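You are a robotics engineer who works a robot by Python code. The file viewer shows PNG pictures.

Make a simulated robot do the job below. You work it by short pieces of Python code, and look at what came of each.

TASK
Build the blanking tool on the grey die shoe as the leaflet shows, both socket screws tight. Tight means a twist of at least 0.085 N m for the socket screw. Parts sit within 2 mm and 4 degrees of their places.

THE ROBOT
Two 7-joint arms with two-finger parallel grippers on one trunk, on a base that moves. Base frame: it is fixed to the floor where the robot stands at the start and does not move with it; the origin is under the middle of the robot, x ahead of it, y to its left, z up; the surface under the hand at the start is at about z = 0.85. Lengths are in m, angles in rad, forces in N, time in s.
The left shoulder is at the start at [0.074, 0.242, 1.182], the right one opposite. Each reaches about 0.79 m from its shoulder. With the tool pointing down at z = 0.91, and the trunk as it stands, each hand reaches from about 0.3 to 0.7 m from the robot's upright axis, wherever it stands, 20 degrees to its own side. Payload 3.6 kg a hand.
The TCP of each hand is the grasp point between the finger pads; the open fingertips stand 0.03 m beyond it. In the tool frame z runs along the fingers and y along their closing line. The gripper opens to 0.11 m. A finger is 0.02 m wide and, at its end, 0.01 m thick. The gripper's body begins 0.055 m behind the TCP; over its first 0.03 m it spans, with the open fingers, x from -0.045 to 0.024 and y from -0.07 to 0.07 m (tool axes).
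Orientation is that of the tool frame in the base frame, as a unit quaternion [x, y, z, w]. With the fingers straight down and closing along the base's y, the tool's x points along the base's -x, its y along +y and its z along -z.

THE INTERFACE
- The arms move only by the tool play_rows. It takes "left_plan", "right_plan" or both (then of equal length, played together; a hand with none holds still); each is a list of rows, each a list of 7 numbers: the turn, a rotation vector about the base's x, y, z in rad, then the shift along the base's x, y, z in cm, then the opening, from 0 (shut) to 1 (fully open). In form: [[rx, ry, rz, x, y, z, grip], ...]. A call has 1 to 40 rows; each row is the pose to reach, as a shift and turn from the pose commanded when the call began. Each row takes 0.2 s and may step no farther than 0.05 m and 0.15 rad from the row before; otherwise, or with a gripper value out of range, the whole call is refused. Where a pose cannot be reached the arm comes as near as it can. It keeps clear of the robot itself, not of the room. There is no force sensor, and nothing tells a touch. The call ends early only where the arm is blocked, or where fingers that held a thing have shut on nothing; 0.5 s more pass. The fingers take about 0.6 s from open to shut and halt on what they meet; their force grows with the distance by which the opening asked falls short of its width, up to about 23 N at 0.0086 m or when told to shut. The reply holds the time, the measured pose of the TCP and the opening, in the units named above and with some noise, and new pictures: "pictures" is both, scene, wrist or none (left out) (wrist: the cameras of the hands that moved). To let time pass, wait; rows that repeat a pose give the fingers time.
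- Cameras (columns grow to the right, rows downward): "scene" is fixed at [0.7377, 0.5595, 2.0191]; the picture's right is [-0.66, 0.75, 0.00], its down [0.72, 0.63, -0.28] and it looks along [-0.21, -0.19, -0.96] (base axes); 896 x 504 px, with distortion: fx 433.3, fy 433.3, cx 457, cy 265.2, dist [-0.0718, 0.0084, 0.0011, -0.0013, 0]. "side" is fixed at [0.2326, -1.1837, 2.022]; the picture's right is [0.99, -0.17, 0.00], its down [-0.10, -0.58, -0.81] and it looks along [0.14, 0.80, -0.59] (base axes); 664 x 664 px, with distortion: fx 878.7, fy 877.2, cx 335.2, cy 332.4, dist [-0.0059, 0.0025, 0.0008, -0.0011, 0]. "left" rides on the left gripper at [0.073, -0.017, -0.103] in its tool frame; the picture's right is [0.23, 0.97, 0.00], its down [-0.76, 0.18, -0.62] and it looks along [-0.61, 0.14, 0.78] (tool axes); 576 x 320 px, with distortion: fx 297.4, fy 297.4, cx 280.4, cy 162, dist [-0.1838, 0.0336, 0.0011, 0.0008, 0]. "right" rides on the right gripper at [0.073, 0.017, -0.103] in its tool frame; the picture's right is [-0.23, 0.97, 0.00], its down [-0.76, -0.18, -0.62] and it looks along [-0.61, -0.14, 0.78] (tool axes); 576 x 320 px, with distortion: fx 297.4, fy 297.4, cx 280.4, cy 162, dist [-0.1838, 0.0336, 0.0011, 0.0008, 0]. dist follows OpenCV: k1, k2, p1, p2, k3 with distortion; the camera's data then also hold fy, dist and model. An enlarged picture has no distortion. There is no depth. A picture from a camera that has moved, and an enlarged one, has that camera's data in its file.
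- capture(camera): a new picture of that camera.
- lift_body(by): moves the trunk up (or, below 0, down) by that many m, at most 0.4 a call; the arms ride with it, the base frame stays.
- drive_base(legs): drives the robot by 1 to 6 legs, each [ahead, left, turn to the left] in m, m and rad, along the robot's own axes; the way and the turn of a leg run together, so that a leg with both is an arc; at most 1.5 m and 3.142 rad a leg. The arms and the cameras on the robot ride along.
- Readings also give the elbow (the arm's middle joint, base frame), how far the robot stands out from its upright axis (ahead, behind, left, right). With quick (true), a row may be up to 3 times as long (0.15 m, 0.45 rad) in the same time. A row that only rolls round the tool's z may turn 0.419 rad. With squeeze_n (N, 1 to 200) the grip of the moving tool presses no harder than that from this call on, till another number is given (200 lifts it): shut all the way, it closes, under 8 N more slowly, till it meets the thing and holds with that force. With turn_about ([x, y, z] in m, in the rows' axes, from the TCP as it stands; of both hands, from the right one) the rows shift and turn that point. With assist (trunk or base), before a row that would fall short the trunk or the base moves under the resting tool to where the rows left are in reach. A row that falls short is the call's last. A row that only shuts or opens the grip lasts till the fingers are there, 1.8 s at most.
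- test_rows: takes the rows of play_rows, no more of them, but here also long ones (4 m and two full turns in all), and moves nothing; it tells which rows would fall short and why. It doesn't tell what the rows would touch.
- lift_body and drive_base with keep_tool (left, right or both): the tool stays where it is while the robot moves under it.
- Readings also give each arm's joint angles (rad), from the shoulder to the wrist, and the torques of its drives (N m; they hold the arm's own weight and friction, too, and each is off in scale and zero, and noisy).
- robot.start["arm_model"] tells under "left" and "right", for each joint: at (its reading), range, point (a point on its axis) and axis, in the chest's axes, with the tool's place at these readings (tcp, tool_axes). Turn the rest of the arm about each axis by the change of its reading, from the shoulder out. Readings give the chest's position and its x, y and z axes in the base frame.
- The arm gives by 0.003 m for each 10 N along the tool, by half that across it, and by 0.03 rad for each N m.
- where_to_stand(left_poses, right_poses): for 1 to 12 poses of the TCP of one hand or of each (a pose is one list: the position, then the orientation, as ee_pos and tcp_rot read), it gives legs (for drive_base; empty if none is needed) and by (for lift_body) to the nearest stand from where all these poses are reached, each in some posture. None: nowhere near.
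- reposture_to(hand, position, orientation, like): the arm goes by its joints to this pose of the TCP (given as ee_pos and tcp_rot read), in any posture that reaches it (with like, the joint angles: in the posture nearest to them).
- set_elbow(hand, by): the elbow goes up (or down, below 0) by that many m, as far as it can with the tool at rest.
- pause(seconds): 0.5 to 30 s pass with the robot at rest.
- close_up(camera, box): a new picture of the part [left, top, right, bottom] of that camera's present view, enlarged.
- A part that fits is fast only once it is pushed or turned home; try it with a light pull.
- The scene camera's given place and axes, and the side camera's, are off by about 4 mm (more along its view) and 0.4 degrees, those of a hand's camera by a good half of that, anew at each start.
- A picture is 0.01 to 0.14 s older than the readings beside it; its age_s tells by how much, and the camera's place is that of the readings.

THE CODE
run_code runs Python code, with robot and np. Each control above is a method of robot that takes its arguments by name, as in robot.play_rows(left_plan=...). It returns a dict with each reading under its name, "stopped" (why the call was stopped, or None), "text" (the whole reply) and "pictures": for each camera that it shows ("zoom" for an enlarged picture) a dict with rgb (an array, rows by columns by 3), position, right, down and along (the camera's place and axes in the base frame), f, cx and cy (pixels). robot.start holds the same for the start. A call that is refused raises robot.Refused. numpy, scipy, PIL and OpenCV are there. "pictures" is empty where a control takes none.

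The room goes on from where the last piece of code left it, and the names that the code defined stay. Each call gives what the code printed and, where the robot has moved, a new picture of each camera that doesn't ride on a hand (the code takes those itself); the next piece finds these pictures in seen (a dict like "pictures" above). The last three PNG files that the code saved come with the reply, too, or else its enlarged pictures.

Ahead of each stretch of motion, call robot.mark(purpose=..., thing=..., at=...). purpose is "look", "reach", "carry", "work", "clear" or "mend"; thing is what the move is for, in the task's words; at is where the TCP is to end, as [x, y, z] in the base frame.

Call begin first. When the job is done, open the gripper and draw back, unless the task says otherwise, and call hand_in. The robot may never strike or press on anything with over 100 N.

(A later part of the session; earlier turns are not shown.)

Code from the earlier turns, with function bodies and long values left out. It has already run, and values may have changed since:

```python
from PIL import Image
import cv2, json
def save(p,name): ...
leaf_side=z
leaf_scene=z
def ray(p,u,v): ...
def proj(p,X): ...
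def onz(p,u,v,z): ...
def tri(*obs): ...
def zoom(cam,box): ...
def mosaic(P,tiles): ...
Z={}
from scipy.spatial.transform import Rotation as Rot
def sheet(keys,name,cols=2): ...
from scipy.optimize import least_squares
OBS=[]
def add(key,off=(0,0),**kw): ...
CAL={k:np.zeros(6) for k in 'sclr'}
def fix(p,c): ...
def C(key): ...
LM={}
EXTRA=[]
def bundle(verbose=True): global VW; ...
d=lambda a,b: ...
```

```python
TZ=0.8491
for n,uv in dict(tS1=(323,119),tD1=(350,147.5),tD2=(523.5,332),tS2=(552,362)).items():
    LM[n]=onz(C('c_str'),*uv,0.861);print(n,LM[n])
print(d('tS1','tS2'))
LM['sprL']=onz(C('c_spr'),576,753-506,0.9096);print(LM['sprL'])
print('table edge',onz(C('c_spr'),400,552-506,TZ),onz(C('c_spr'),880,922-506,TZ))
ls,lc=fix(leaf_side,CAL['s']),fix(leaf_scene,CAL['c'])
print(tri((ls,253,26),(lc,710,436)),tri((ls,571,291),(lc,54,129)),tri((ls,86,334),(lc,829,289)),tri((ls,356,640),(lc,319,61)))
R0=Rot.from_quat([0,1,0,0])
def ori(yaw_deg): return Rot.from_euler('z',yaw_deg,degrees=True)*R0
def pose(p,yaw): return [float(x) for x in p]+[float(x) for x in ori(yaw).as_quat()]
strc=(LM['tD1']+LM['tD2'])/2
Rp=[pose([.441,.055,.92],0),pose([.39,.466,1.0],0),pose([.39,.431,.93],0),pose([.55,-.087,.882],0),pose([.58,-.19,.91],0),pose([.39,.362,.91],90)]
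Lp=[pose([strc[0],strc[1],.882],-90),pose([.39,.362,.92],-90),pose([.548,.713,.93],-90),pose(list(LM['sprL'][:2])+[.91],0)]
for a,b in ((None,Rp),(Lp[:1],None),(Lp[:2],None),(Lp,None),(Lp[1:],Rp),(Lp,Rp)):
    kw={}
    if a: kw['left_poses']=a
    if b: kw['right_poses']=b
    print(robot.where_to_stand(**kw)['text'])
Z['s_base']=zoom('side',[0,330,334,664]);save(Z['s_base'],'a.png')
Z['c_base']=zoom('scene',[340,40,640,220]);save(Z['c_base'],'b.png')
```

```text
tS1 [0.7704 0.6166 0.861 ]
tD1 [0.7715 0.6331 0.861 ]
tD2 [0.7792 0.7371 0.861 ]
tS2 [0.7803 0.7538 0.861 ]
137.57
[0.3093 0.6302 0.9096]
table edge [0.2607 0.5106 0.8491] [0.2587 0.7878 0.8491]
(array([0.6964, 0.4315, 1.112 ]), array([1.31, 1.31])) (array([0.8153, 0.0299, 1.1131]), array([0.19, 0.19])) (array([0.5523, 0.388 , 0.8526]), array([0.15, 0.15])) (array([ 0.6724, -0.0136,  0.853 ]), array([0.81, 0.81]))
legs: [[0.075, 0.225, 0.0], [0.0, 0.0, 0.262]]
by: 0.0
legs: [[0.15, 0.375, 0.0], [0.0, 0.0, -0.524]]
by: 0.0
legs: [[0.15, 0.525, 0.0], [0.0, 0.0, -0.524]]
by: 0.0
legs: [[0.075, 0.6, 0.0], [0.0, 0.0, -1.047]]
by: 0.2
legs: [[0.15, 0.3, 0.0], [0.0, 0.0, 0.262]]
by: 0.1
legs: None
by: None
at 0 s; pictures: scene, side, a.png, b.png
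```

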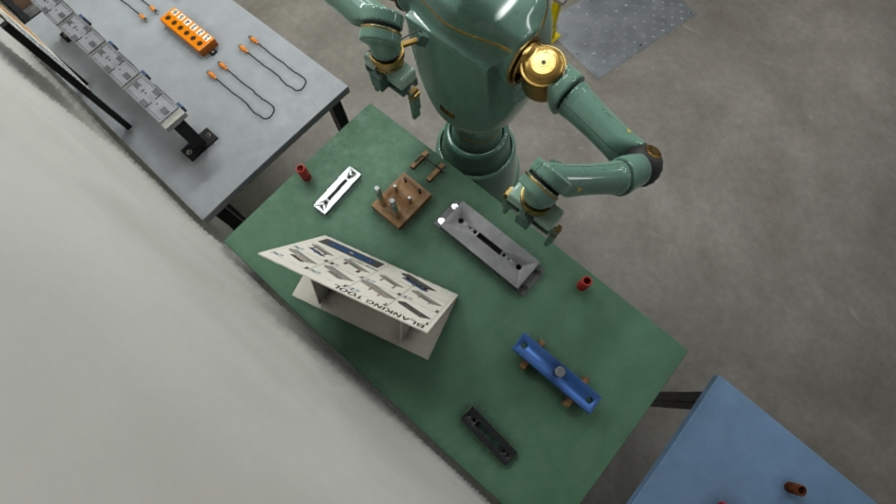

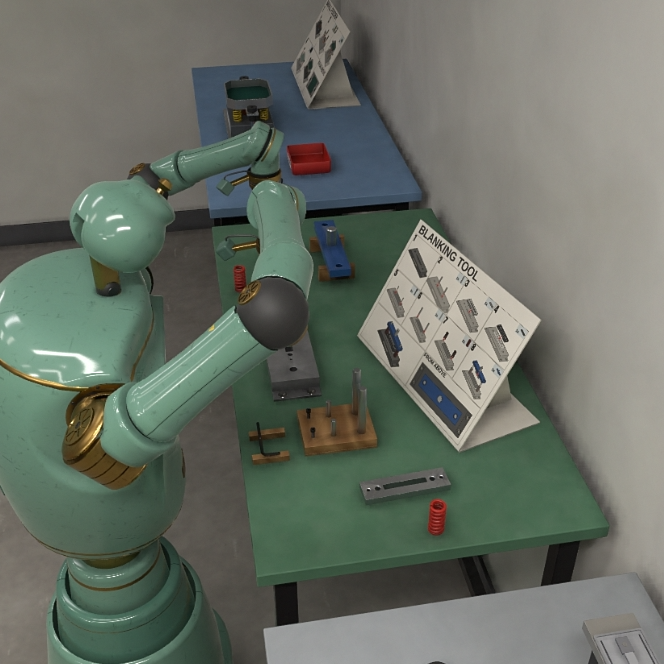

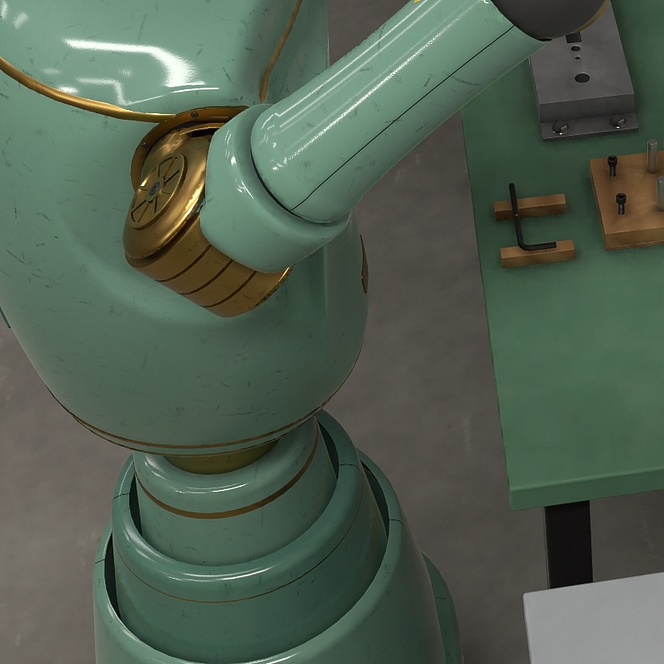

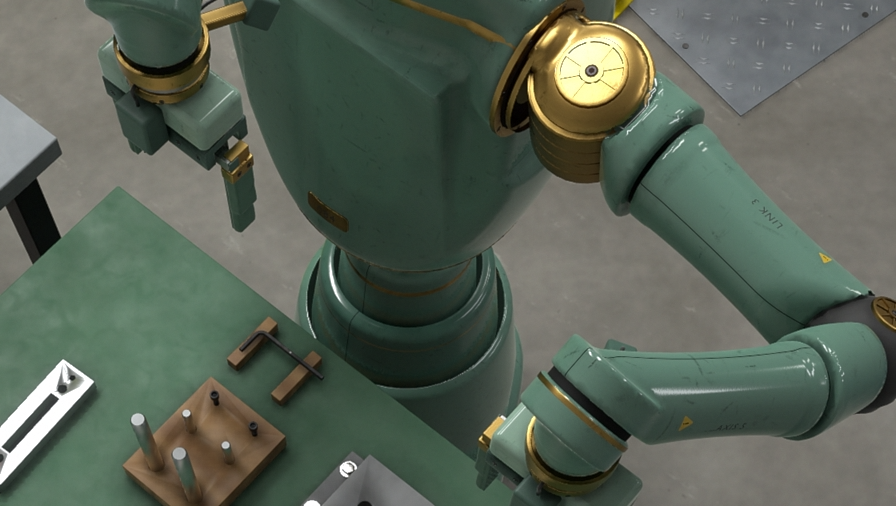

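```python
print('badge',tri((C('s_base'),365,268),(C('c_base'),328,211)))
AM=robot.start['arm_model']
ST=dict(robot.start)
def fk(h,q,st=None,full=False):
    st=st or ST
    m=AM[h];R=np.eye(3);t=np.zeros(3);pts=[];ax=[]
    for i in range(7):
        a=np.array(m['axis'][i]);a/=np.linalg.norm(a);p=np.array(m['point'][i])
        pts.append(R@p+t);ax.append(R@a)
        Ri=cv2.Rodrigues(a*(q[i]-m['at'][i]))[0]
        t=t+R@(p-Ri@p);R=R@Ri
    Rc=np.array(st['chest axes']).T;pc=np.array(st['chest position'])
    P=Rc@(R@np.array(m['tcp'])+t)+pc;Rt=Rc@R@np.array(m['tool_axes']).T
    pts=np.array(pts)@Rc.T+pc;ax=np.array(ax)@Rc.T
    J=np.vstack([np.cross(ax,P-pts).T,ax.T])
    return (P,Rt,J,pts) if full else (P,Rt,J)
for h in('left','right'): print(fk(h,ST[h+'_joint angles'])[0],ST[h+'_ee_pos'])
def ik(h,p,R,q0,st=None,n=60):
    q=np.array(q0,float);rg=np.array(AM[h]['range'])
    for i in range(n):
        P,Rt,J=fk(h,q,st)
        e=np.r_[p-P,cv2.Rodrigues(R@Rt.T)[0].ravel()*.3];J=J*np.array([1,1,1,.3,.3,.3])[:,None]
        if np.linalg.norm(e)<2e-4: break
        w=np.ones(7)
        for k in range(3):
            Jw=J*w;dq=Jw.T@np.linalg.solve(Jw@Jw.T+1e-4*np.eye(6),e)
            dq*=min(1,.3/np.abs(dq).max())
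            bad=((q>=rg[:,1]-1e-3)&(dq>0))|((q<=rg[:,0]+1e-3)&(dq<0))
            if not bad.any():break
            w[bad]=0
        q=np.clip(q+dq,rg[:,0],rg[:,1])
    return q,np.linalg.norm(e)
def stand(x,y,hd,dz=0):
    Rz=Rot.from_euler('z',hd,degrees=True).as_matrix()
    return {'chest axes':(Rz@np.array(robot.start['chest axes']).T).T,'chest position':Rz@np.array(robot.start['chest position'])+[x,y,dz]}
def sim(h,st,seq,q=None):
    q=np.array(ST[h+'_joint angles'] if q is None else q);P,Rt,_=fk(h,q,st);yaw=np.degrees(np.arctan2(-Rt[1,0],-Rt[0,0]))
    for name,p,y in seq:
        for s in np.linspace(0,1,12)[1:]:
            q,e=ik(h,P+(np.array(p)-P)*s,ori(yaw+(y-yaw)*s).as_matrix(),q,st)
        P=np.array(p);yaw=y
        print(h,name,np.round(q,2),round(e*1000,1),'elbow',fk(h,q,st,True)[3][3])
sim('left',stand(0,0,0),[('dowR',[.441,.055,.925],0),('DR',[.39,.31,.93],0),('DL',[.39,.414,.93],0),('die',[.549,-.087,.882],0)])
for s in ((.03,.26,0),(.04,.3,0),(.07,.46,-20)):
    print(s)
    sim('right',stand(*s),[('dowR',[.441,.055,.925],0),('DR',[.39,.31,.93],0),('DL',[.39,.414,.93],0),('die',[.549,-.087,.882],0),('shoe',[.39,.362,.91],90),('scr',[.401,.055,.915],0),('PL',[.39,.466,1.03],0),('sprR',[.58,-.19,.92],0)])
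    sim('left',stand(*s),[('str',[.775,.685,.882],-90),('shoe',[.39,.362,.92],-90),('sprL',[.309,.63,.92],-90),('PL',[.39,.466,1.03],-90),('blue',[.548,.713,.93],-90),('shoe',[.39,.362,1.03],-90)])
```

```text
badge (array([ 0.1547, -0.003 ,  0.8938]), array([1.64, 1.64]))
[0.3644 0.4381 1.1198] [0.3647, 0.4373, 1.1195]
[0.347  0.0264 1.1944] [0.3474, 0.0262, 1.1941]
left dowR [ 1.21  0.33 -1.17  1.81  2.03 -2.39  2.21] 0.0 elbow [0.3437 0.3174 1.0411]
left DR [ 0.82  1.1  -0.72  2.18  2.06 -2.22  1.67] 0.0 elbow [0.1884 0.5117 1.07  ]
left DL [ 0.57  1.35 -0.49  2.04  2.   -1.97  1.2 ] 0.0 elbow [0.1309 0.543  1.1152]
left die [ 1.3  -0.34 -0.99  0.64  1.41 -1.99  1.49] 0.0 elbow [0.3402 0.1136 1.0778]
(0.03, 0.26, 0)
right dowR [ 1.83  0.86 -1.93  2.12  1.94 -1.54  1.71] 0.0 elbow [ 0.3285 -0.1992  1.1959]
right DR [ 1.82  0.04 -1.86  1.83  2.04 -1.51  2.21] 0.0 elbow [0.4156 0.0344 1.205 ]
right DL [ 1.78 -0.28 -1.82  1.43  2.13 -1.56  2.15] 0.0 elbow [0.395  0.1333 1.1907]
right die [ 1.66  0.95 -1.83  1.55  1.98 -1.49  1.04] 0.0 elbow [ 0.3072 -0.2188  1.1612]
right shoe [ 1.63 -0.1  -1.74  1.63  1.99 -1.69  0.69] 0.0 elbow [0.4096 0.0773 1.1483]
right scr [ 1.85  0.89 -2.    2.26  1.85 -1.5   1.81] 0.0 elbow [ 0.3201 -0.2075  1.1965]
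right PL [ 1.76 -0.4  -1.47  1.2   2.22 -2.01  2.31] 18.1 elbow [0.3791 0.1672 1.1947]
right sprR [ 1.29  0.96 -1.1   1.22  1.94 -1.95  0.84] 0.2 elbow [ 0.2922 -0.2214  1.1098]
left str [ 1.38  0.37 -0.33  0.42  0.88 -1.83 -1.2 ] 107.5 elbow [0.3904 0.6062 1.1097]
left shoe [ 1.02  0.49 -1.08  2.19  2.2  -2.63  0.97] 0.0 elbow [0.332  0.6256 1.0055]
left sprL [-0.25  1.04  0.34  2.48  2.09 -2.4  -0.01] 0.0 elbow [0.0715 0.7766 1.0334]
left PL [ 1.32  0.86 -0.97  2.33  2.62 -2.57  0.86] 0.0 elbow [0.3143 0.7231 1.1106]
left blue [ 0.83  0.65 -0.1   1.41  1.94 -2.86 -0.3 ] 0.0 elbow [0.2836 0.6888 1.0051]
left shoe [ 1.47  0.52 -1.17  2.21  2.53 -2.48  1.05] 0.0 elbow [0.3815 0.6343 1.122 ]
(0.04, 0.3, 0)
right dowR [ 1.83  1.   -1.94  2.16  1.93 -1.56  1.63] 0.0 elbow [ 0.3055 -0.189   1.1918]
right DR [ 1.83  0.16 -1.87  1.98  2.   -1.51  2.24] 0.0 elbow [0.4251 0.0357 1.2055]
right DL [ 1.79 -0.16 -1.83  1.63  2.08 -1.55  2.23] 0.2 elbow [0.4169 0.1358 1.1956]
right die [ 1.66  1.04 -1.83  1.54  1.98 -1.49  0.94] 0.0 elbow [ 0.296  -0.1955  1.1615]
right shoe [ 1.65  0.02 -1.76  1.8   1.96 -1.68  0.73] 0.0 elbow [0.4249 0.0794 1.1519]
right scr [ 1.84  1.05 -2.    2.31  1.84 -1.53  1.72] 0.0 elbow [ 0.2916 -0.1992  1.1899]
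right PL [ 2.03 -0.31 -1.72  1.42  2.4  -1.66  2.17] 0.0 elbow [0.3904 0.1798 1.2636]
right sprR [ 1.67  1.04 -1.74  1.17  2.12 -1.63  0.61] 0.2 elbow [ 0.2961 -0.1958  1.1666]
left str [ 1.52  0.26 -0.39  0.13  0.83 -1.66 -1.26] 89.6 elbow [0.4168 0.6127 1.1452]
left shoe [ 1.48 -0.4  -1.57  0.03  2.31 -2.18 -0.36] 229.8 elbow [0.3813 0.3932 1.1148]
left sprL [ 1.34 -0.4  -2.41  0.03  2.86 -2.32 -0.25] 404.0 elbow [0.3651 0.4022 1.0568]
left PL [ 1.78 -0.4  -1.6   0.03  2.86 -2.86  0.15] 272.9 elbow [0.3889 0.3932 1.1964]
code8:28: RuntimeWarning: divide by zero encountered in scalar divide
  dq*=min(1,.3/np.abs(dq).max())
left blue [ 1.54 -0.4  -2.57  0.03  2.8  -2.18 -0.37] 364.7 elbow [0.3855 0.4055 1.1059]
left shoe [ 1.8  -0.4  -1.7   0.03  2.86 -2.71  0.05] 237.8 elbow [0.389  0.3934 1.1977]
(0.07, 0.46, -20)
right dowR [ 1.69  0.88 -1.74  1.8   2.01 -1.66  1.08] 0.0 elbow [ 0.1886 -0.076   1.1692]
right DR [ 1.76  0.32 -1.81  2.08  1.97 -1.61  1.9 ] 0.0 elbow [0.3191 0.037  1.1851]
right DL [ 1.76 -0.02 -1.8   1.9   2.01 -1.61  2.05] 0.2 elbow [0.3609 0.1335 1.1855]
right die [ 1.53  0.52 -1.57  0.69  2.04 -1.65  0.32] 0.0 elbow [ 0.2756 -0.0096  1.127 ]
right shoe [ 1.57  0.17 -1.71  1.99  1.93 -1.79  0.47] 0.0 elbow [0.3377 0.079  1.1307]
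right scr [ 1.68  0.98 -1.76  1.95  1.95 -1.64  1.12] 0.0 elbow [ 0.1572 -0.0885  1.1663]
right PL [ 2.01 -0.16 -1.66  1.78  2.33 -1.66  2.05] 0.0 elbow [0.3571 0.182  1.2657]
right sprR [ 1.51  0.42 -0.77  0.33  1.33 -1.86  0.05] 64.3 elbow [0.2922 0.0054 1.1404]
left str [ 1.08  0.6  -0.41  0.92  1.45 -2.17 -0.55] 0.1 elbow [0.4924 0.7413 1.0438]
left shoe [ 1.16  0.26 -1.3   2.09  2.1  -2.48  1.43] 0.0 elbow [0.4894 0.6197 1.0232]
left sprL [ 2.07  0.89 -2.56  2.51  1.62 -1.15  0.62] 109.3 elbow [0.4929 0.8117 1.2299]
left PL [ 2.8   0.21 -2.44  2.44  2.46 -0.72  0.32] 0.0 elbow [0.3926 0.6502 1.4434]
left blue [ 2.46  1.46 -2.56  2.16  1.95 -1.57 -0.09] 0.0 elbow [0.3771 0.9341 1.1957]
left shoe [ 2.37  0.18 -2.02  2.11  2.36 -1.2   0.76] 0.0 elbow [0.4727 0.6022 1.3589]
at 0 s; pictures: none, as the robot has not moved
```

```python
Z['l0_f1']=zoom('left',[90,60,234,140]);Z['l0_f2']=zoom('left',[320,105,464,185])
Z['r0_f1']=zoom('right',[100,110,244,190]);Z['r0_f2']=zoom('right',[340,65,484,145])
def toolpose(h,st=None):
    st=st or ST
    return np.array(st[h+'_ee_pos']),Rot.from_quat(st[h+'_tcp_rot'])
def bright(im,g=.6): return (255*(im/255.)**g).astype(np.uint8)
ims=[]
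for k in ['l0_f1','l0_f2','r0_f1','r0_f2']:
    h='left' if k[0]=='l' else 'right';P,R=toolpose(h);im=bright(Z[k]['rgb']).copy()
    for sy in(-1,1):
        pts=proj(C(k),P+R.apply([[.01,sy*.055,0],[.01,sy*.055,.03],[-.01,sy*.055,.03],[-.01,sy*.055,0]]))
        cv2.polylines(im,[np.round(pts).astype(np.int32)],False,(255,0,0),1)
    ims.append(im)
sheet(ims,'a.png')
```

```text
a.png cell 576 320
at 0 s; pictures: a.png
```

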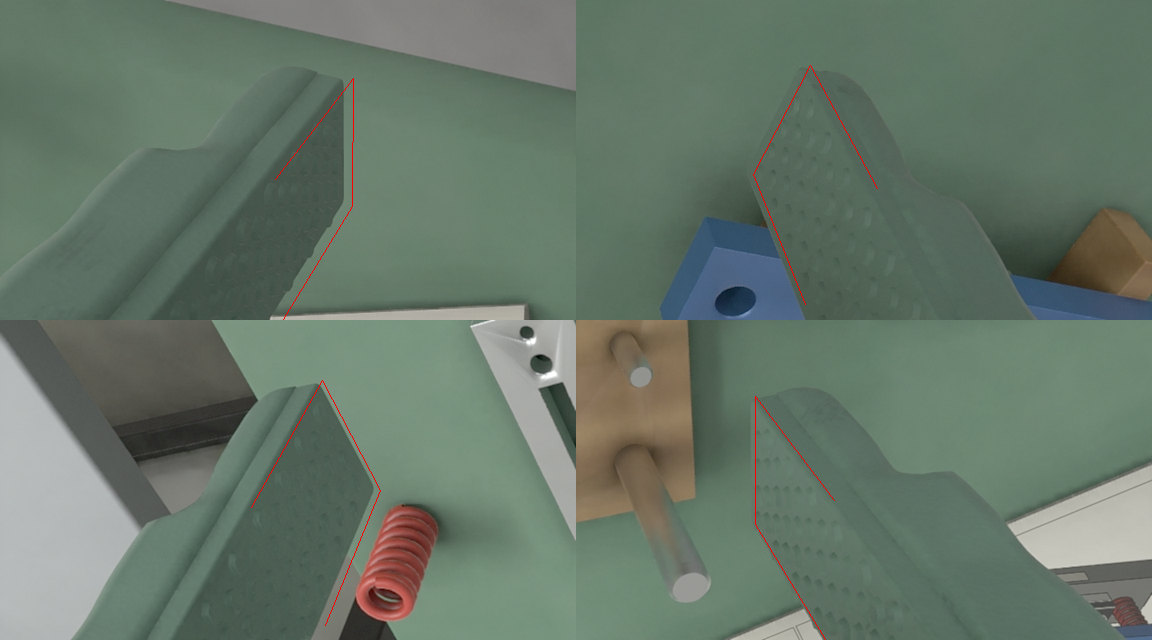

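```python
FO={'l0_f1':(-1,[(343.5,78),(343.5,205)]),'l0_f2':(1,[(226,66),(173,175)]),'r0_f1':(-1,[(320,62),(374,168)]),'r0_f2':(1,[(179.5,77),(179.5,203)])}
def fing(cal,Ld):
    out=[]
    for k,(sy,uv) in FO.items():
        P,R=toolpose('left' if k[0]=='l' else 'right',robot.start)
        out.append((proj(fix(Z[k],cal[k[0]]),P+R.apply([[.01,sy*.055,.03],[-.01,sy*.055,.03]]))-np.array(uv)).ravel()/2)
    return np.concatenate(out)
EXTRA[:]=[fing]
bundle();print(fing(CAL,None)*2)
CMD={h:[np.array(ST[h+'_ee_pos']),Rot.from_quat(ST[h+'_tcp_rot']),1.0] for h in('left','right')}
LOG=[]
def upd(r,show=('left','right')):
    global ST
    ST={**ST,**{k:v for k,v in r.items() if k!='pictures'}};LOG.append(ST)
    if r['stopped']: print('STOPPED',r['stopped'])
    for h in show:
        P,R=toolpose(h)
        print(f"t={ST['time']} {h} pos",P,'err mm',np.round((P-CMD[h][0])*1000,1),'rot err mrad',np.round((R*CMD[h][1].inv()).as_rotvec()*1000,1),'open',ST[h+'_opening'],'\n   q',ST[h+'_joint angles'],'tau',ST[h+'_joint torques'])
from scipy.ndimage import gaussian_filter1d
def path(h,wps,v=.04,w=.13,n=None,blend=.015,ease=True):
    """wps: list of (pos, Rot or None, grip or None); gives absolute poses, corners rounded, eased"""
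    P,R,g=CMD[h];ps=[P];rs=[np.zeros(3)];gs=[g];R00=R
    for p,r,gg in wps:
        ps.append(ps[-1] if p is None else np.array(p,float));rs.append(rs[-1] if r is None else (r*R00.inv()).as_rotvec());gs.append(gs[-1] if gg is None else gg)
    X=np.c_[np.array(ps),np.array(rs),gs]
    dl=np.maximum.reduce([np.linalg.norm(np.diff(X[:,:3],axis=0),axis=1)/v,np.linalg.norm(np.diff(X[:,3:6],axis=0),axis=1)/w,np.full(len(X)-1,1e-3)])
    s=np.r_[0,np.cumsum(dl)];S=np.linspace(0,s[-1],801);Y=np.stack([np.interp(S,s,X[:,i]) for i in range(7)],1)
    if len(wps)>1 and blend:
        sg=min(blend/v/(S[1]),150);pad=np.vstack([2*Y[0]-Y[:0:-1],Y,2*Y[-1]-Y[-2::-1]]);Y=gaussian_filter1d(pad,sg,axis=0)[800:1601]
    if n is None: n=int(np.ceil(s[-1]+(1.7 if ease and s[-1]>.6 else 0)))
    n=max(n,1);wt=np.ones(n)
    if ease and n>=3:
        for i,f in enumerate((.4,.75)): wt[i]=min(wt[i],f);wt[-1-i]=min(wt[-1-i],f)
    u=np.cumsum(wt)/wt.sum()*s[-1]
    Y=np.stack([np.interp(u,S,Y[:,i]) for i in range(7)],1);Y[-1]=X[-1]
    return [(y[:3],Rot.from_rotvec(y[3:6])*R00,float(np.clip(y[6],0,1))) for y in Y]
def rows(h,ab):
    P,R,_=CMD[h]
    return [[float(x) for x in np.r_[(r*R.inv()).as_rotvec(),(p-P)*100,g]] for p,r,g in ab]
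def play(left=None,right=None,test=False,quiet=False,**kw):
    pl={h:a for h,a in(('left',left),('right',right)) if a}
    n=max(len(a) for a in pl.values());pl={h:a+[a[-1]]*(n-len(a)) for h,a in pl.items()}
    args={h+'_plan':rows(h,a) for h,a in pl.items()}
    if test: r=robot.test_rows(**args);print(n,'rows:',r['text']);return r
    r=robot.play_rows(**args,**kw)
    for h,a in pl.items(): CMD[h]=[np.array(a[-1][0]),a[-1][1],a[-1][2]]
    upd(r,() if quiet else tuple(pl))
    if r['stopped']: print(r['text'])
    return r
def mark(purpose,thing,at): robot.mark(purpose=purpose,thing=thing,at=[float(x) for x in at])
UP=np.array([0,0,1.])
diec=(LM['dD1']+LM['dD2'])/2;dieyaw=np.degrees(np.arctan2(*(LM['dS2']-LM['dS1'])[[1,0]]));print(diec,dieyaw)
pr=path('right',[([.50,-.13,1.10],ori(dieyaw),None),([.52,-.16,1.06],None,.65)])
pl=path('left',[([.42,.2,1.09],ori(0),.6),([.4415,.055,1.04],None,.3),([.4415,.055,.975],None,.3)])
play(pl,pr,test=True)
```

```text
s [ 1.517   0.4422 -0.4284 -0.4626 -2.9195 -0.3597] +- [2.2 2.  3.3 1.2 1.2 1.6]
c [-1.2732  2.2267  2.5082 -4.9191 -5.8855  3.935 ] +- [2.  2.4 1.9 2.  1.7 1.3]
l [ 1.39    1.414  -1.495  -0.466   3.11   -2.0885] +- [0.5 0.4 0.4 2.4 2.5 1.6]
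r [-0.6535 -1.9109  0.0463  2.9803 -3.0637  0.0129] +- [0.3 0.3 0.4 1.9 1.6 1.2]
DL [0.39   0.4154 0.8782] [0.7 0.6 1.1]
DR [0.3906 0.3113 0.8782] [0.6 0.5 1.1]
PL [0.3897 0.4672 0.8782] [0.7 0.7 1.1]
PR [0.3909 0.2593 0.8782] [0.6 0.5 1.1]
SL [0.39   0.4323 0.8782] [0.7 0.6 1.1]
SR [0.3907 0.2942 0.8782] [0.6 0.5 1.1]
bL [0.5482 0.8184 0.9042] [1.1 1.5 1.4]
bR [0.5494 0.6102 0.9042] [0.9 1.  1.4]
cLF [0.4392 0.5035 0.8782] [0.8 0.8 1.1]
cLN [0.3401 0.5025 0.8782] [0.6 0.8 1.1]
cRF [0.4408 0.224  0.8783] [0.6 0.5 1.1]
cRN [0.3412 0.2233 0.8782] [0.6 0.5 1.1]
dD1 [ 0.4979 -0.0898  0.8598] [0.8 0.8 1.1]
dD2 [ 0.6018 -0.0828  0.8598] [1.  0.8 1.1]
dS1 [ 0.481  -0.091   0.8598] [0.8 0.7 1.1]
dS2 [ 0.6189 -0.0817  0.8598] [1.  0.8 1.1]
dowL [0.4416 0.1116 0.9071] [0.7 0.5 1. ]
dowR [0.442  0.0555 0.9071] [0.7 0.5 1. ]
kLN [0.3819 0.1379 0.8692] [0.6 0.5 1.1]
kRF [0.522  0.0292 0.8692] [0.8 0.6 1.1]
kRN [0.3819 0.0287 0.8692] [0.7 0.6 1.1]
key5 [0.3017 0.0728 0.8658] [0.6 0.6 1.1]
keyS [0.3346 0.0275 0.8634] [0.6 0.6 1.1]
keyT [0.3012 0.1196 0.8642] [0.6 0.6 1.1]
pilL [0.4967 0.1119 0.9768] [0.7 0.5 0.9]
pilR [0.4971 0.0558 0.9768] [0.7 0.5 0.9]
scrL [0.4016 0.1115 0.891 ] [0.6 0.5 1.1]
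scrR [0.4019 0.0555 0.8908] [0.6 0.5 1. ]
shank [0.5488 0.7142 0.95  ] [1.  1.2 1.4]
sprR [ 0.5803 -0.1909  0.9085] [1.  0.9 1. ]
{'c_blue': 0.2, 'c_die': 0.4, 'c_rack': 0.9, 'c_shoe': 0.6, 'l0_shoeA': 1.2, 'l0_shoeB': 0.4, 'r0_die': 0.4, 'r0_rack': 0.6, 'r0_shoe': 0.8, 's_blue': 0.2, 's_die': 0.3, 's_key': 0.5, 's_rack': 0.8, 's_shoe': 0.7}
[ 0.0071 -0.5349  0.3117  1.0888  1.7069 -0.3176 -1.7411 -0.1681 -1.5504 -2.0559  2.8854  2.3818 -0.3293 -0.8404 -0.5496  0.9455]
[ 0.5499 -0.0863  0.8598] 3.8428587973225876
14 rows: every row is in reach
at 0 s; pictures: scene, side
```

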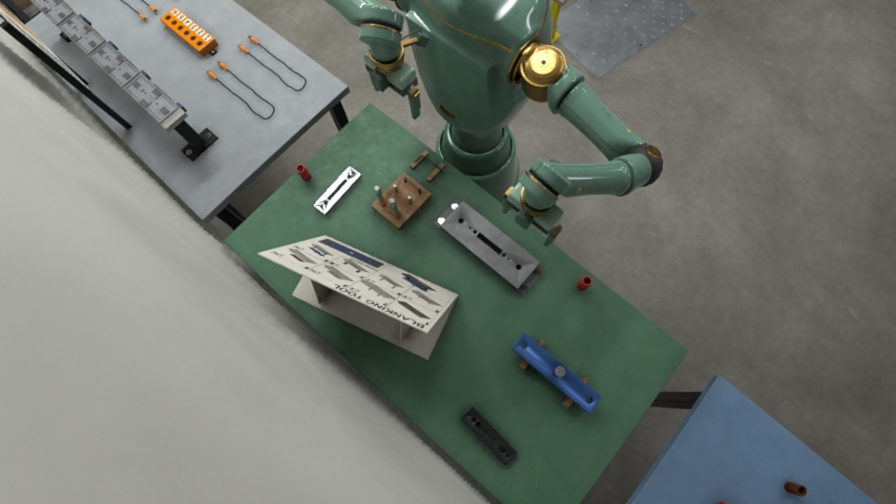

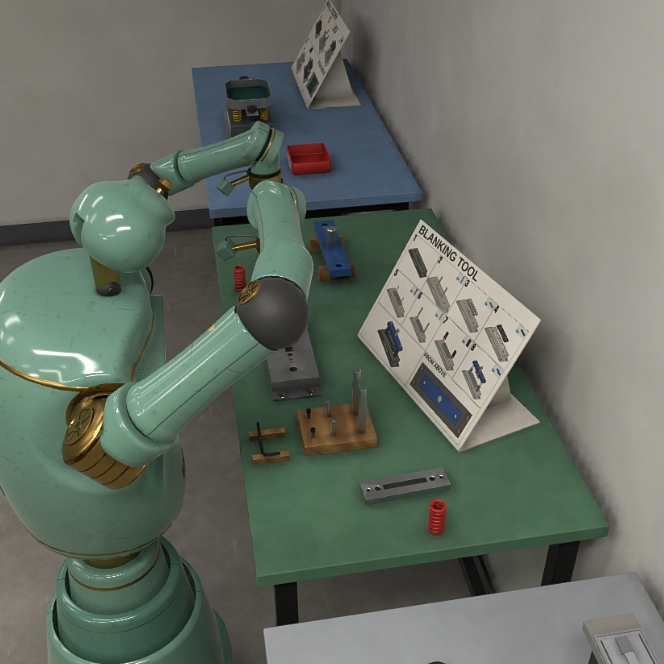

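```python
pl=path('left',[([.42,.2,1.09],ori(0),.6),([.4415,.0555,1.04],None,.3),([.4415,.0555,.965],None,.3)],n=17)
mark('reach','dowel pin',[.4415,.0555,.965])
r=play(pl,pr);print(r['text'])
def zat(h,X,w=144,key=None):
    """enlarged picture centred on world point X"""
    p=robot.capture(camera=h)['pictures'][h];H,W=p['rgb'].shape[:2]
    u,v=proj(fix(p,CAL['c' if h=='scene' else h[0]]),X);hh=w*H/W
    l=np.clip(u-w/2,0,W-w);t=np.clip(v-hh/2,0,H-hh)
    z=zoom(h,[l,t,l+w,t+hh]);z['st']=ST
    if key: Z[key]=z
    return z
def over(key,pts,g=.7):
    im=bright(Z[key]['rgb'],g).copy()
    for X in pts:
        u,v=proj(C(key),LM[X] if isinstance(X,str) else X)
        cv2.drawMarker(im,(int(round(u)),int(round(v))),(255,0,0),cv2.MARKER_CROSS,7,1)
    return im
def mount(h):
    p=robot.capture(camera=h)['pictures'][h];P,R=toolpose(h)
    print('mount',R.inv().apply(p['position']-P),R.inv().apply(p['along']),R.inv().apply(p['right']));return p
p=mount('left');p2=mount('right')
zat('left',LM['dowR']+[-.012,.025,0],260,'l1_a');zat('left',LM['dowR'],96,'l1_b')
zat('right',diec,260,'r1_a')
sheet([p['rgb'],p2['rgb'],over('l1_a',['dowR','dowL','scrR','scrL']),over('l1_b',['dowR']),over('r1_a',['dS1','dD1','dD2','dS2'])],'a.png')
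```

```text
t=4.0 left pos [0.4438 0.0565 0.9649] err mm [ 2.3  1.  -0.1] rot err mrad [-2. -2.  2.] open 0.0331 
   q [1.497, 0.391, -1.393, 1.826, 2.114, -2.112, 2.128] tau [16.13, 0.63, 6.46, 0.91, -0.01, -0.01, 0.04]
t=4.0 right pos [ 0.5207 -0.1622  1.0602] err mm [ 0.7 -2.2  0.2] rot err mrad [ 1.9  4.1 -3. ] open 0.0718 
   q [2.009, 0.579, -1.761, 1.606, 2.403, -1.861, 1.525] tau [16.24, -0.52, 7.24, -1.54, 0.09, 0.08, 0.0]
time: 4.0
left_ee_pos: [0.4438, 0.0565, 0.9649]
left_tcp_rot: [-0.001, 1.0, -0.001, 0.001]
left_opening: 0.0331
left_joint angles: [1.497, 0.391, -1.393, 1.826, 2.114, -2.112, 2.128]
left_joint torques: [16.13, 0.63, 6.46, 0.91, -0.01, -0.01, 0.04]
left_elbow: [0.3678, 0.3345, 1.1199]
right_ee_pos: [0.5207, -0.1622, 1.0602]
right_tcp_rot: [-0.032, 0.999, 0.001, -0.002]
right_opening: 0.0718
right_joint angles: [2.009, 0.579, -1.761, 1.606, 2.403, -1.861, 1.525]
right_joint torques: [16.24, -0.52, 7.24, -1.54, 0.09, 0.08, 0.0]
right_elbow: [0.3403, -0.3889, 1.2528]
left joints allow a turn about the tool's z of: [5.585, -1.745]
right joints allow a turn about the tool's z of: [1.92, -5.236]
trunk travel left (down, up): [-0.298, 0.465]
robot x, y, heading: [-0.003, 0.0013, 0.001]
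stands out: [0.575, 0.277, 0.394, 0.459]
chest position: [0.0545, 0.0002, 1.1836]
chest axes: [[0.9887, 0.0, -0.1499], [0.0, 1.0, 0.0], [0.1499, 0.0, 0.9887]]
mount [ 0.0739 -0.0167 -0.1031] [-0.6073  0.1408  0.7818] [ 0.2253  0.9744 -0.0005]
mount [ 0.0735  0.0165 -0.1035] [-0.6079 -0.141   0.7814] [-0.2271  0.9739 -0.0009]
a.png cell 576 320
at 4 s; pictures: scene, side, a.png
```

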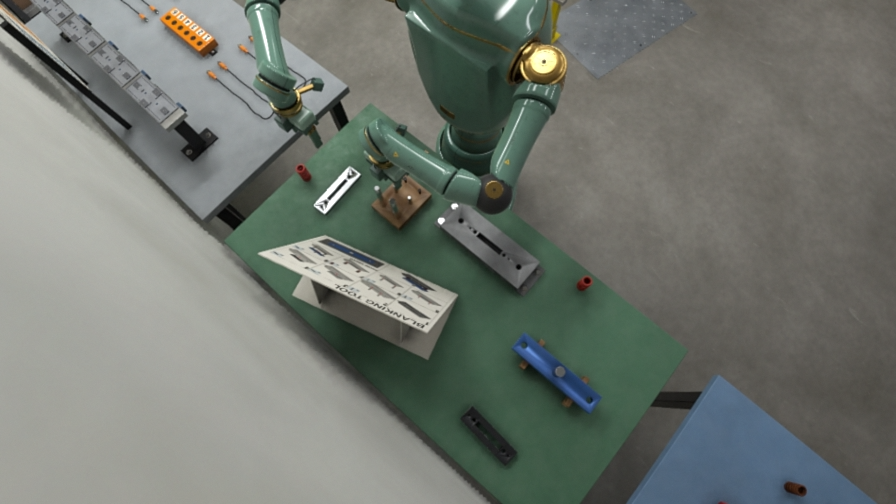

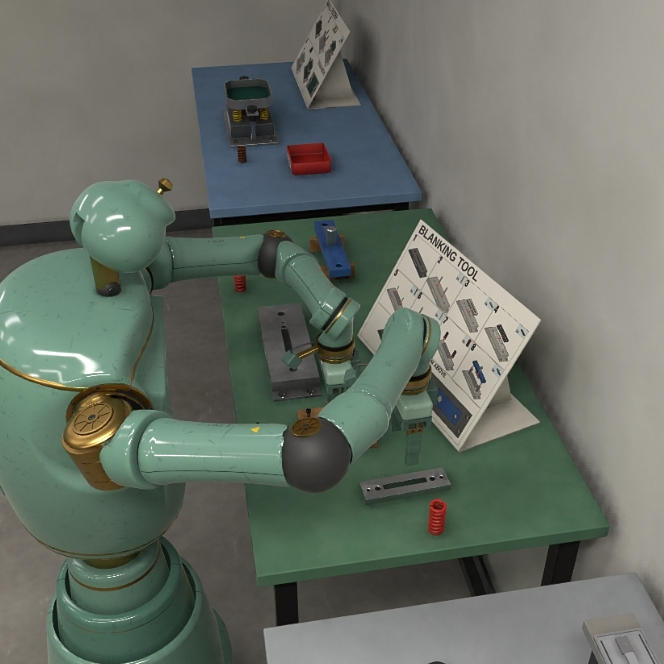

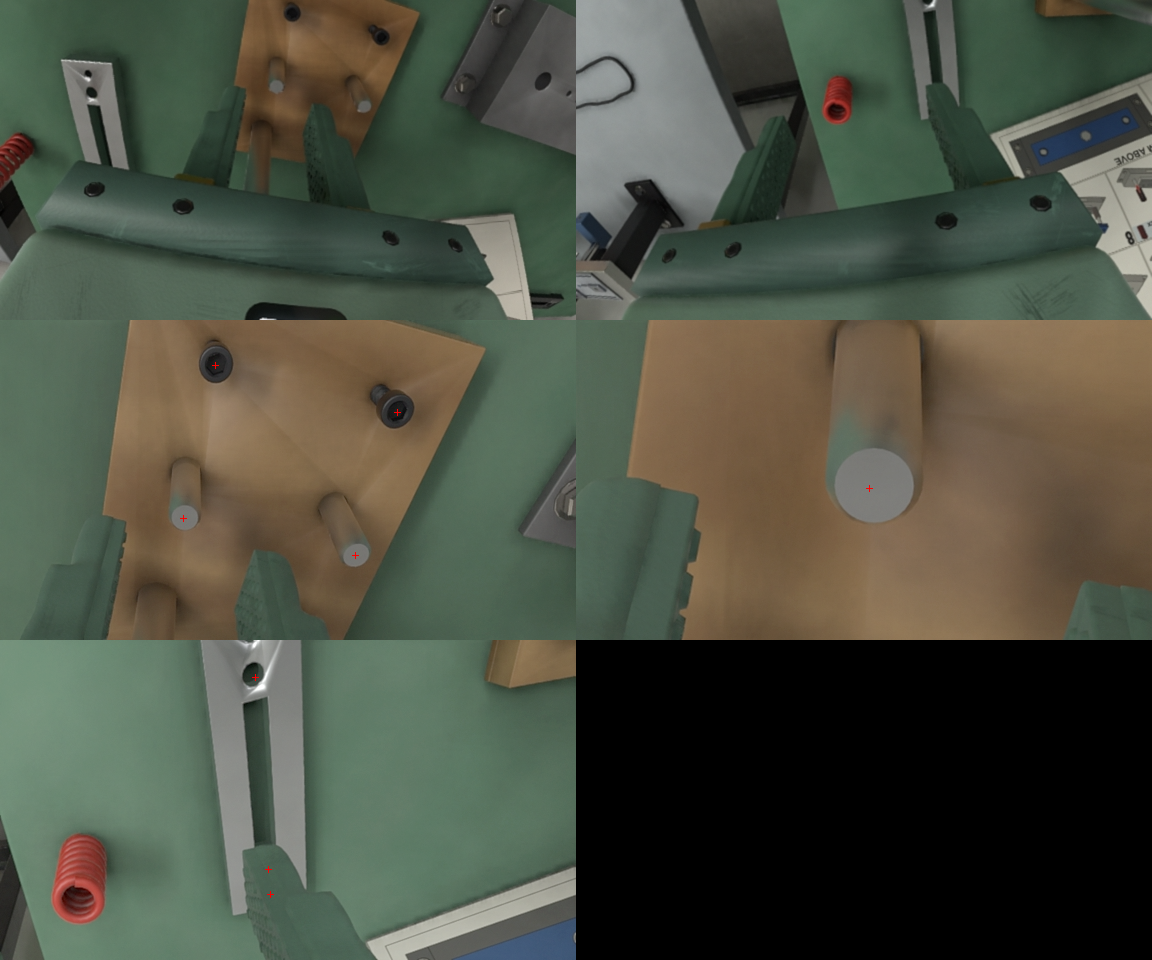

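```python
def MNT(h):
    s=-1 if h[0]=='l' else 1;a=np.radians(13.08)
    pos=np.array([.075*np.cos(a),s*.075*np.sin(a),-.1033]);al=np.array([-.6232*np.cos(a),-s*.6232*np.sin(a),.7821]);al/=np.linalg.norm(al)
    ri=np.array([-s*np.sin(a),np.cos(a),0]);return pos,np.stack([ri,np.cross(al,ri),al],1)
def camtool(p,h):
    mp,mR=MNT(h);R=np.stack([p['right'],p['down'],p['along']],1);Rt=Rot.from_matrix(R@mR.T)
    return p['position']-Rt.apply(mp),Rt
def T(key):
    """the picture's camera in the tool frame"""
    mp,mR=MNT(key);q=dict(Z[key]);q['position']=mp;q['right'],q['down'],q['along']=mR.T
    return fix(q,CAL[key[0]])
def fing(cal,Ld):
    out=[]
    for k,(sy,uv) in FO.items():
        P,R=camtool(Z[k],k)
        out.append((proj(fix(Z[k],cal[k[0]]),P+R.apply([[.01,sy*.055,.03],[-.01,sy*.055,.03]]))-np.array(uv)).ravel()/2)
    return np.concatenate(out)
EXTRA[:]=[fing]
for k,h,st in(('l0_f1','left',robot.start),('r0_f1','right',robot.start),('l1_a','left',ST),('r1_a','right',ST)):
    P,R=camtool(Z[k],k);print(k,P,st[h+'_ee_pos'],fk(h,st[h+'_joint angles'],st)[0],(R*R0.inv()).as_rotvec(),(Rot.from_quat(st[h+'_tcp_rot'])*R0.inv()).as_rotvec(),(Rot.from_matrix(fk(h,st[h+'_joint angles'],st)[1])*R0.inv()).as_rotvec())
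from scipy.ndimage import map_coordinates,gaussian_filter
def circ(key,X,rad,sign=0,search=.0015,cam=None,arc=None,nrm=None,name=None,iters=3,chan=None):
    """fit a circle lying in the plane z=X[2]; sign +1: darker inside. Gives centre, radius, rms"""
    p=cam or C(key);g=Z[key]['rgb'].astype(float);g=g.mean(2) if chan is None else g@np.array(chan,float)
    g=gaussian_filter(g,.7);X=np.array(LM[X] if isinstance(X,str) else X,float).copy();H,W=g.shape
    th=np.radians(np.linspace(*(arc or(0,357)),120));D=np.c_[np.cos(th),np.sin(th),0*th]
    for it in range(iters):
        rr=rad+np.linspace(-1,1,61)*search/(1+it)
        uv=proj(p,X+D[:,None]*rr[None,:,None]);ok=((uv[...,0]>1)&(uv[...,0]<W-2)&(uv[...,1]>1)&(uv[...,1]<H-2)).all(1)
        pr_=np.gradient(gaussian_filter1d(map_coordinates(g,[uv[...,1],uv[...,0]],order=1),1.5,axis=1),axis=1)
        pr_=np.abs(pr_) if sign==0 else pr_*sign
        e=(X+D*rr[pr_.argmax(1)][:,None])[ok,:2]
        s=least_squares(lambda x:np.linalg.norm(e-x[:2],axis=1)-x[2],[X[0],X[1],rad],loss='cauchy',f_scale=.0001,x_scale=.001)
        X[:2]=s.x[:2];rad=s.x[2]
    if name: add(key,**{name:tuple(proj(p,X))})
    return X,round(rad*2000,2),round(float(np.median(np.abs(s.fun)))*1000,3)
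for n in('dowR','dowL'): print(n,circ('l1_a',n,.0042,name=n,chan=(-1,0,1),sign=-1))
add('l1_a',(0,320),scrR=(216,365),scrL=(397.5,411),kLN=(486,348))
add('r1_a',(0,640),dD1=(253,674),sprR=(78,900))
zat('left',LM['PR'],170,'l1_c');zat('left',LM['dD1'],144,'l1_d')
print(circ('l1_c','PR',.008,1,name='PR'),circ('l1_d','dD1',.0053,1,name='dD1'),circ('l1_d','dS1',.0034,1,name='dS1'))
Z['s_shoe2']=zoom('side',[230,295,340,405])
for n,rd in(('PL',.008),('DL',.005),('DR',.005),('PR',.008),('SL',.0025),('SR',.0025)): print(n,circ('c_shoe',n,rd,1))
sheet([over('l1_c',['PR','cRF']),over('l1_d',['dD1','dS1'])],'a.png')
```

```text
l0_f1 [0.3641 0.4375 1.1198] [0.3647, 0.4373, 1.1195] [0.3644 0.4381 1.1198] [-0.0005 -0.0002  0.0029] [0.    0.    0.002] [-0.0012  0.0003  0.0035]
r0_f1 [0.3487 0.0264 1.1942] [0.3474, 0.0262, 1.1941] [0.347  0.0264 1.1944] [ 0.0001  0.0011 -0.0001] [0.    0.002 0.   ] [ 0.0002 -0.0006  0.0011]
l1_a [0.443  0.0568 0.9647] [0.4438, 0.0565, 0.9649] [0.443  0.0565 0.9641] [-0.0014 -0.0022  0.0009] [-0.002 -0.002  0.002] [-0.0014 -0.0023  0.0001]
r1_a [ 0.5204 -0.1627  1.0605] [0.5207, -0.1622, 1.0602] [ 0.5199 -0.1615  1.0605] [0.0027 0.0027 0.0633] [0.002 0.004 0.064] [0.0001 0.0022 0.0657]
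dowR (array([0.4411, 0.0555, 0.9071]), np.float64(9.16), 0.142)
dowL (array([0.4408, 0.1113, 0.9071]), np.float64(9.72), 0.1)
(array([0.3908, 0.2596, 0.8782]), np.float64(16.04), 0.057) (array([ 0.4976, -0.0894,  0.8598]), np.float64(10.45), 0.045) (array([ 0.4806, -0.0906,  0.8598]), np.float64(6.64), 0.052)
PL (array([0.3898, 0.4671, 0.8782]), np.float64(15.97), 0.074)
DL (array([0.3902, 0.4151, 0.8782]), np.float64(9.98), 0.094)
DR (array([0.3907, 0.311 , 0.8782]), np.float64(9.99), 0.093)
PR (array([0.391 , 0.2589, 0.8782]), np.float64(15.89), 0.096)
SL (array([0.3901, 0.4321, 0.8782]), np.float64(4.97), 0.11)
SR (array([0.3909, 0.2939, 0.8782]), np.float64(4.91), 0.089)
a.png cell 576 320
at 4 s; pictures: a.png
```

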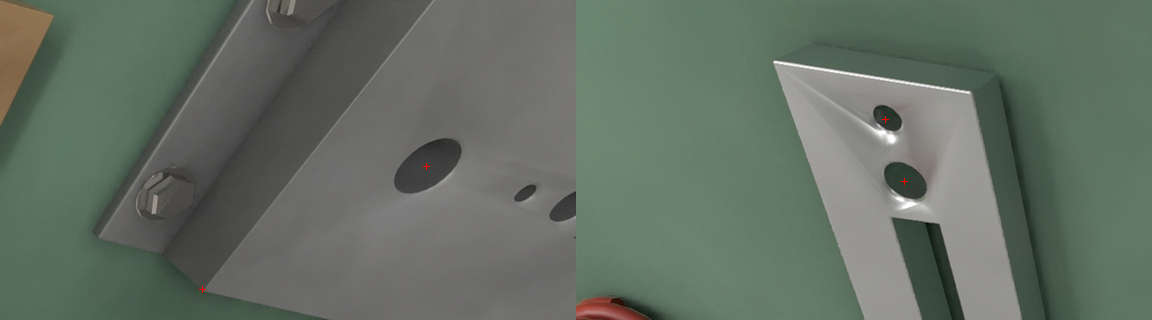

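```python
add('l1_a',(0,320),dowR=(184.7,517),dowL=(355.7,555));add('l1_b',(576,320),dowR=(874,485))
add('l1_c',cRF=(204,289.5),SR=(525.5,192.5))
def bundle(verbose=True):
    global VW
    names=sorted({o[1] for o in OBS if len({(q[0].split('_')[0] if q[0][0] in 'lr' else q[0][0]) for q in OBS if q[1]==o[1]})>1})
    ob=[o for o in OBS if o[1] in names]
    views=sorted({o[0].split('_')[0] for o in ob if o[0][0] in 'lr'})
    X0=[LM[n] if n in LM else tri(*[(C(o[0]),o[2],o[3]) for o in ob if o[1]==n])[0] for n in names]
    keys=sorted({o[0] for o in ob})
    G={k:([names.index(o[1]) for o in ob if o[0]==k],np.array([o[2:] for o in ob if o[0]==k])) for k in keys}
    nv=len(views)
    def res(x,det=False):
        cal={k:x[6*i:6*i+6] for i,k in enumerate('sclr')};V=x[24:24+6*nv].reshape(-1,6);X=x[24+6*nv:].reshape(-1,3);out=[];D={}
        for k in keys:
            c=cal[k[0]]+(V[views.index(k.split('_')[0])] if k[0] in 'lr' else 0)
            p=fix(Z[k],c);idx,uv=G[k]
            e=proj(p,X[idx])-uv;D[k]=e;out.append(e.ravel()/0.6)
        if det: return D
        for k in 'sc': out.append(cal[k]/np.array([.003,.003,.006,.005,.005,.005]))
        for k in 'lr': out.append(cal[k]/np.array([.0017,.0017,.003,.003,.003,.003]))
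        out.append((V/np.array([.0005]*3+[.001]*3)).ravel())
        Ld=dict(zip(names,X))
        for grp in FLAT:
            zz=np.array([Ld[g][2] for g in grp if g in Ld])
            if len(zz): out.append((zz-zz.mean())/.0001)
        for a,b,L_ in DIST:
            if a in Ld and b in Ld: out.append([(np.linalg.norm(Ld[a]-Ld[b])-L_)/.0001])
        for f in EXTRA: out.append(np.atleast_1d(f(cal,Ld)))
        return np.concatenate(out)
    x0=np.concatenate([CAL[k] for k in 'sclr']+[np.zeros(6*nv)]+X0)
    s=least_squares(res,x0,x_scale=.001,loss='soft_l1',f_scale=2)
    sd=np.sqrt(np.diag(np.linalg.inv(s.jac.T@s.jac)))
    for i,k in enumerate('sclr'):
        CAL[k]=s.x[6*i:6*i+6];print(k,np.round(CAL[k]*1000,2),'+-',np.round(sd[6*i:6*i+6]*1000,1))
    for i,n in enumerate(names):
        LM[n]=s.x[24+6*nv+3*i:][:3]
        if verbose is True or (verbose and n in verbose): print(n,LM[n],np.round(sd[24+6*nv+3*i:][:3]*1000,1))
    print('large residuals',{k:round(float(np.abs(e).max()),1) for k,e in res(s.x,True).items() if np.abs(e).max()>1.2})
    VW={v:s.x[24+6*i:30+6*i] for i,v in enumerate(views)}
FLAT=[['PR','SR','DR','DL','SL','PL','cRN','cRF','cLN','cLF'],['dS1','dD1','dD2','dS2'],['bL','bR'],['pilL','pilR'],['dowL','dowR'],['kRN','kLN','kRF'],['tS1','tD1','tD2','tS2']]
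DIST=[('PR','PL',.208),('dS1','dS2',.138),('bL','bR',.208),('tS1','tS2',.138)]
bundle(['dowR','dowL','DR','DL','dD1','kLN','scrR','pilR']);print({k:np.round(v*1000,1) for k,v in VW.items()})
print(circ('l1_b','dowR',.004,-1,search=.0005))
print('in tool',onz(T('l1_b'),874-576,485-320,.9647-LM['dowR'][2]))
```

```text
s [ 1.54  1.03  0.42 -0.16 -3.1   0.6 ] +- [1.9 1.7 1.6 1.  1.1 1.2]
c [-1.51  2.41  2.92 -4.53 -5.51  4.28] +- [1.6 2.  0.9 1.6 1.3 1.1]
l [ 1.64  1.24 -1.8  -0.07  3.22 -2.08] +- [0.3 0.4 0.4 2.1 1.3 1.1]
r [-0.07 -0.54  0.55  4.86 -3.27 -0.44] +- [0.3 0.3 0.4 1.9 1.6 1.2]
DL [0.3897 0.4154 0.8783] [0.6 0.5 0.5]
DR [0.3903 0.3114 0.8783] [0.5 0.4 0.5]
dD1 [ 0.4974 -0.0898  0.8598] [0.5 0.4 0.6]
dowL [0.4412 0.1116 0.9071] [0.4 0.4 0.5]
dowR [0.4415 0.0556 0.9071] [0.4 0.4 0.5]
kLN [0.3814 0.1382 0.8693] [0.4 0.4 0.5]
pilR [0.4967 0.0558 0.9767] [0.5 0.4 0.5]
scrR [0.4016 0.0555 0.8909] [0.4 0.4 0.6]
large residuals {'l0_shoeA': 1.3}
{'l0': array([-0.2,  0.2,  0. , -0.1,  0.1, -0.1]), 'l1': array([-0.5,  0.1,  0.2, -0. , -0.3, -0.1]), 'r0': array([-0.2, -0.6, -0.5,  0.8, -0.9,  0.2]), 'r1': array([ 0.7,  0.1, -0.1, -0. ,  0.8, -0.2])}
(array([0.4413, 0.0561, 0.9071]), np.float64(8.02), 0.015)
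in tool [ 0.0019 -0.0006  0.0576]
at 4 s; pictures: none, as the robot has not moved
```

```python
def est(h):
    p=robot.capture(camera=h)['pictures'][h];P1,R1=camtool(p,h);P2,R2=toolpose(h)
    P=(P1+P2)/2;R=Rot.concatenate([R1,R2]).mean()
    print(' est',P,'vs cmd mm',np.round((P-CMD[h][0])*1000,1),'fk',np.round((fk(h,ST[h+'_joint angles'])[0]-CMD[h][0])*1000,1),'rot',np.round((R*CMD[h][1].inv()).as_rotvec()*1000,1))
    return P,R
tgt=np.array([.4405,.055,.923])
mark('reach','dowel pin',tgt)
play(left=path('left',[(tgt,None,.2)],v=.02));P,R=est('left')
zat('left',LM['dowR'],144,'l2_a')
print(circ('l2_a',R.inv().apply(LM['dowR']-P),.004,-1,search=.0012,cam=T('l2_a')))
sheet([over('l2_a',['dowR'])],'a.png',1)
```

```text
t=5.9 left pos [0.4405 0.0544 0.924 ] err mm [ 0.  -0.6  1. ] rot err mrad [-2.  2.  2.] open 0.0211 
   q [1.405, 0.384, -1.41, 1.81, 1.991, -2.061, 2.084] tau [15.66, 0.6, 6.07, 1.37, 0.06, -0.03, 0.03]
 est [0.4402 0.0542 0.9245] vs cmd mm [-0.3 -0.8  1.5] fk [-0.3 -0.9  1.1] rot [-1.8  1.7  2.3]
(array([-0.0012,  0.0013,  0.0174]), np.float64(8.03), 0.015)
a.png cell 576 320
at 6 s; pictures: scene, side, a.png
```

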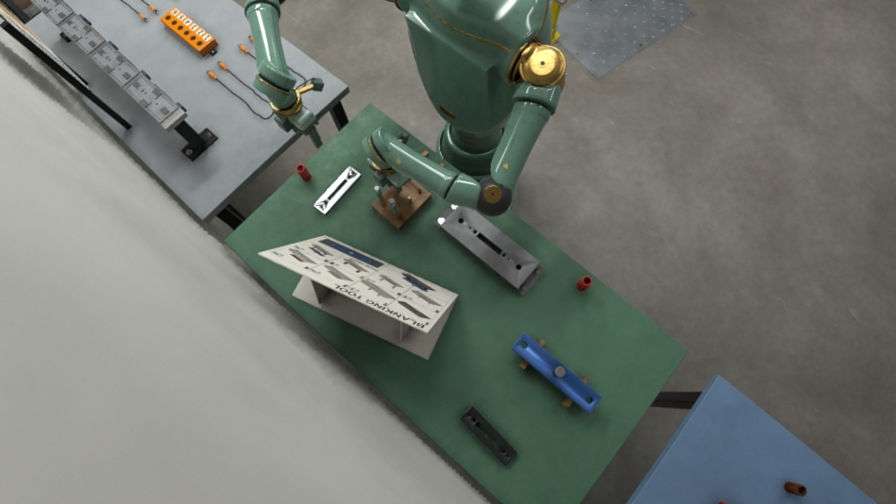

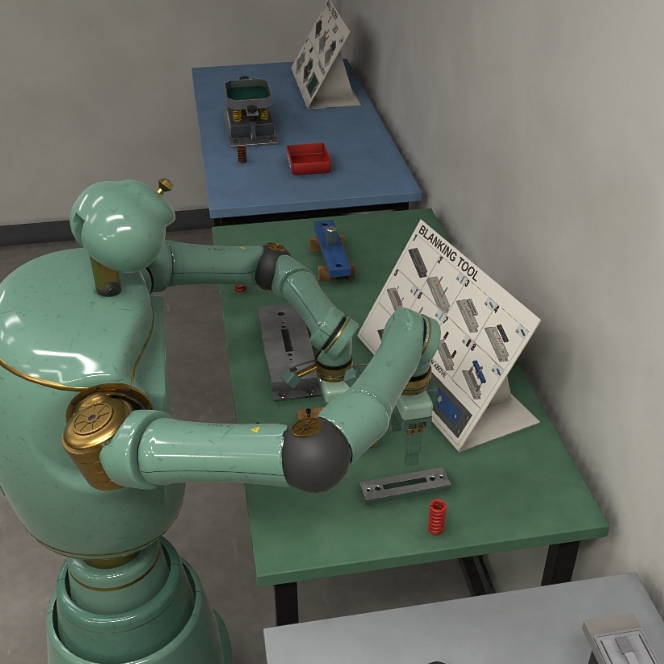

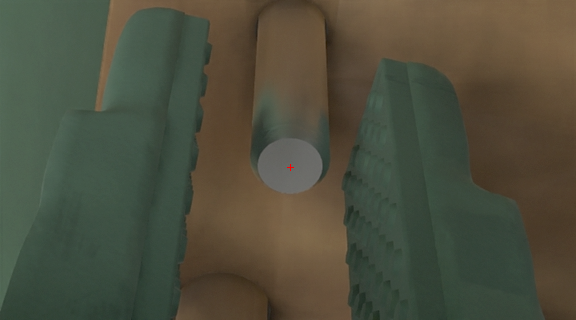

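```python
tgt=CMD['left'][0]+[.001,.0011,-.0012]
mark('reach','dowel pin',tgt)
play(left=[(tgt,ori(0),.16),(tgt,ori(0),0)]);P,R=est('left')
zat('left',LM['dowR'],144,'l3_a')
print(circ('l3_a',R.inv().apply(LM['dowR']-P),.004,-1,search=.0012,cam=T('l3_a')))
sheet([over('l3_a',['dowR'])],'a.png',1)
```

```text
t=6.6 left pos [0.442  0.0544 0.9233] err mm [ 0.5 -1.7  1.5] rot err mrad [0. 2. 2.] open 0.0086 
   q [1.403, 0.386, -1.41, 1.805, 1.99, -2.059, 2.077] tau [14.77, 0.17, 5.28, 1.05, 0.06, 0.02, 0.02]
 est [0.4412 0.055  0.9237] vs cmd mm [-0.3 -1.1  1.9] fk [-0.4 -0.7  1.2] rot [-0.5  2.4  1.4]
(array([-0.    , -0.0002,  0.0166]), np.float64(7.94), 0.045)
a.png cell 576 320
at 7 s; pictures: scene, side, a.png
```

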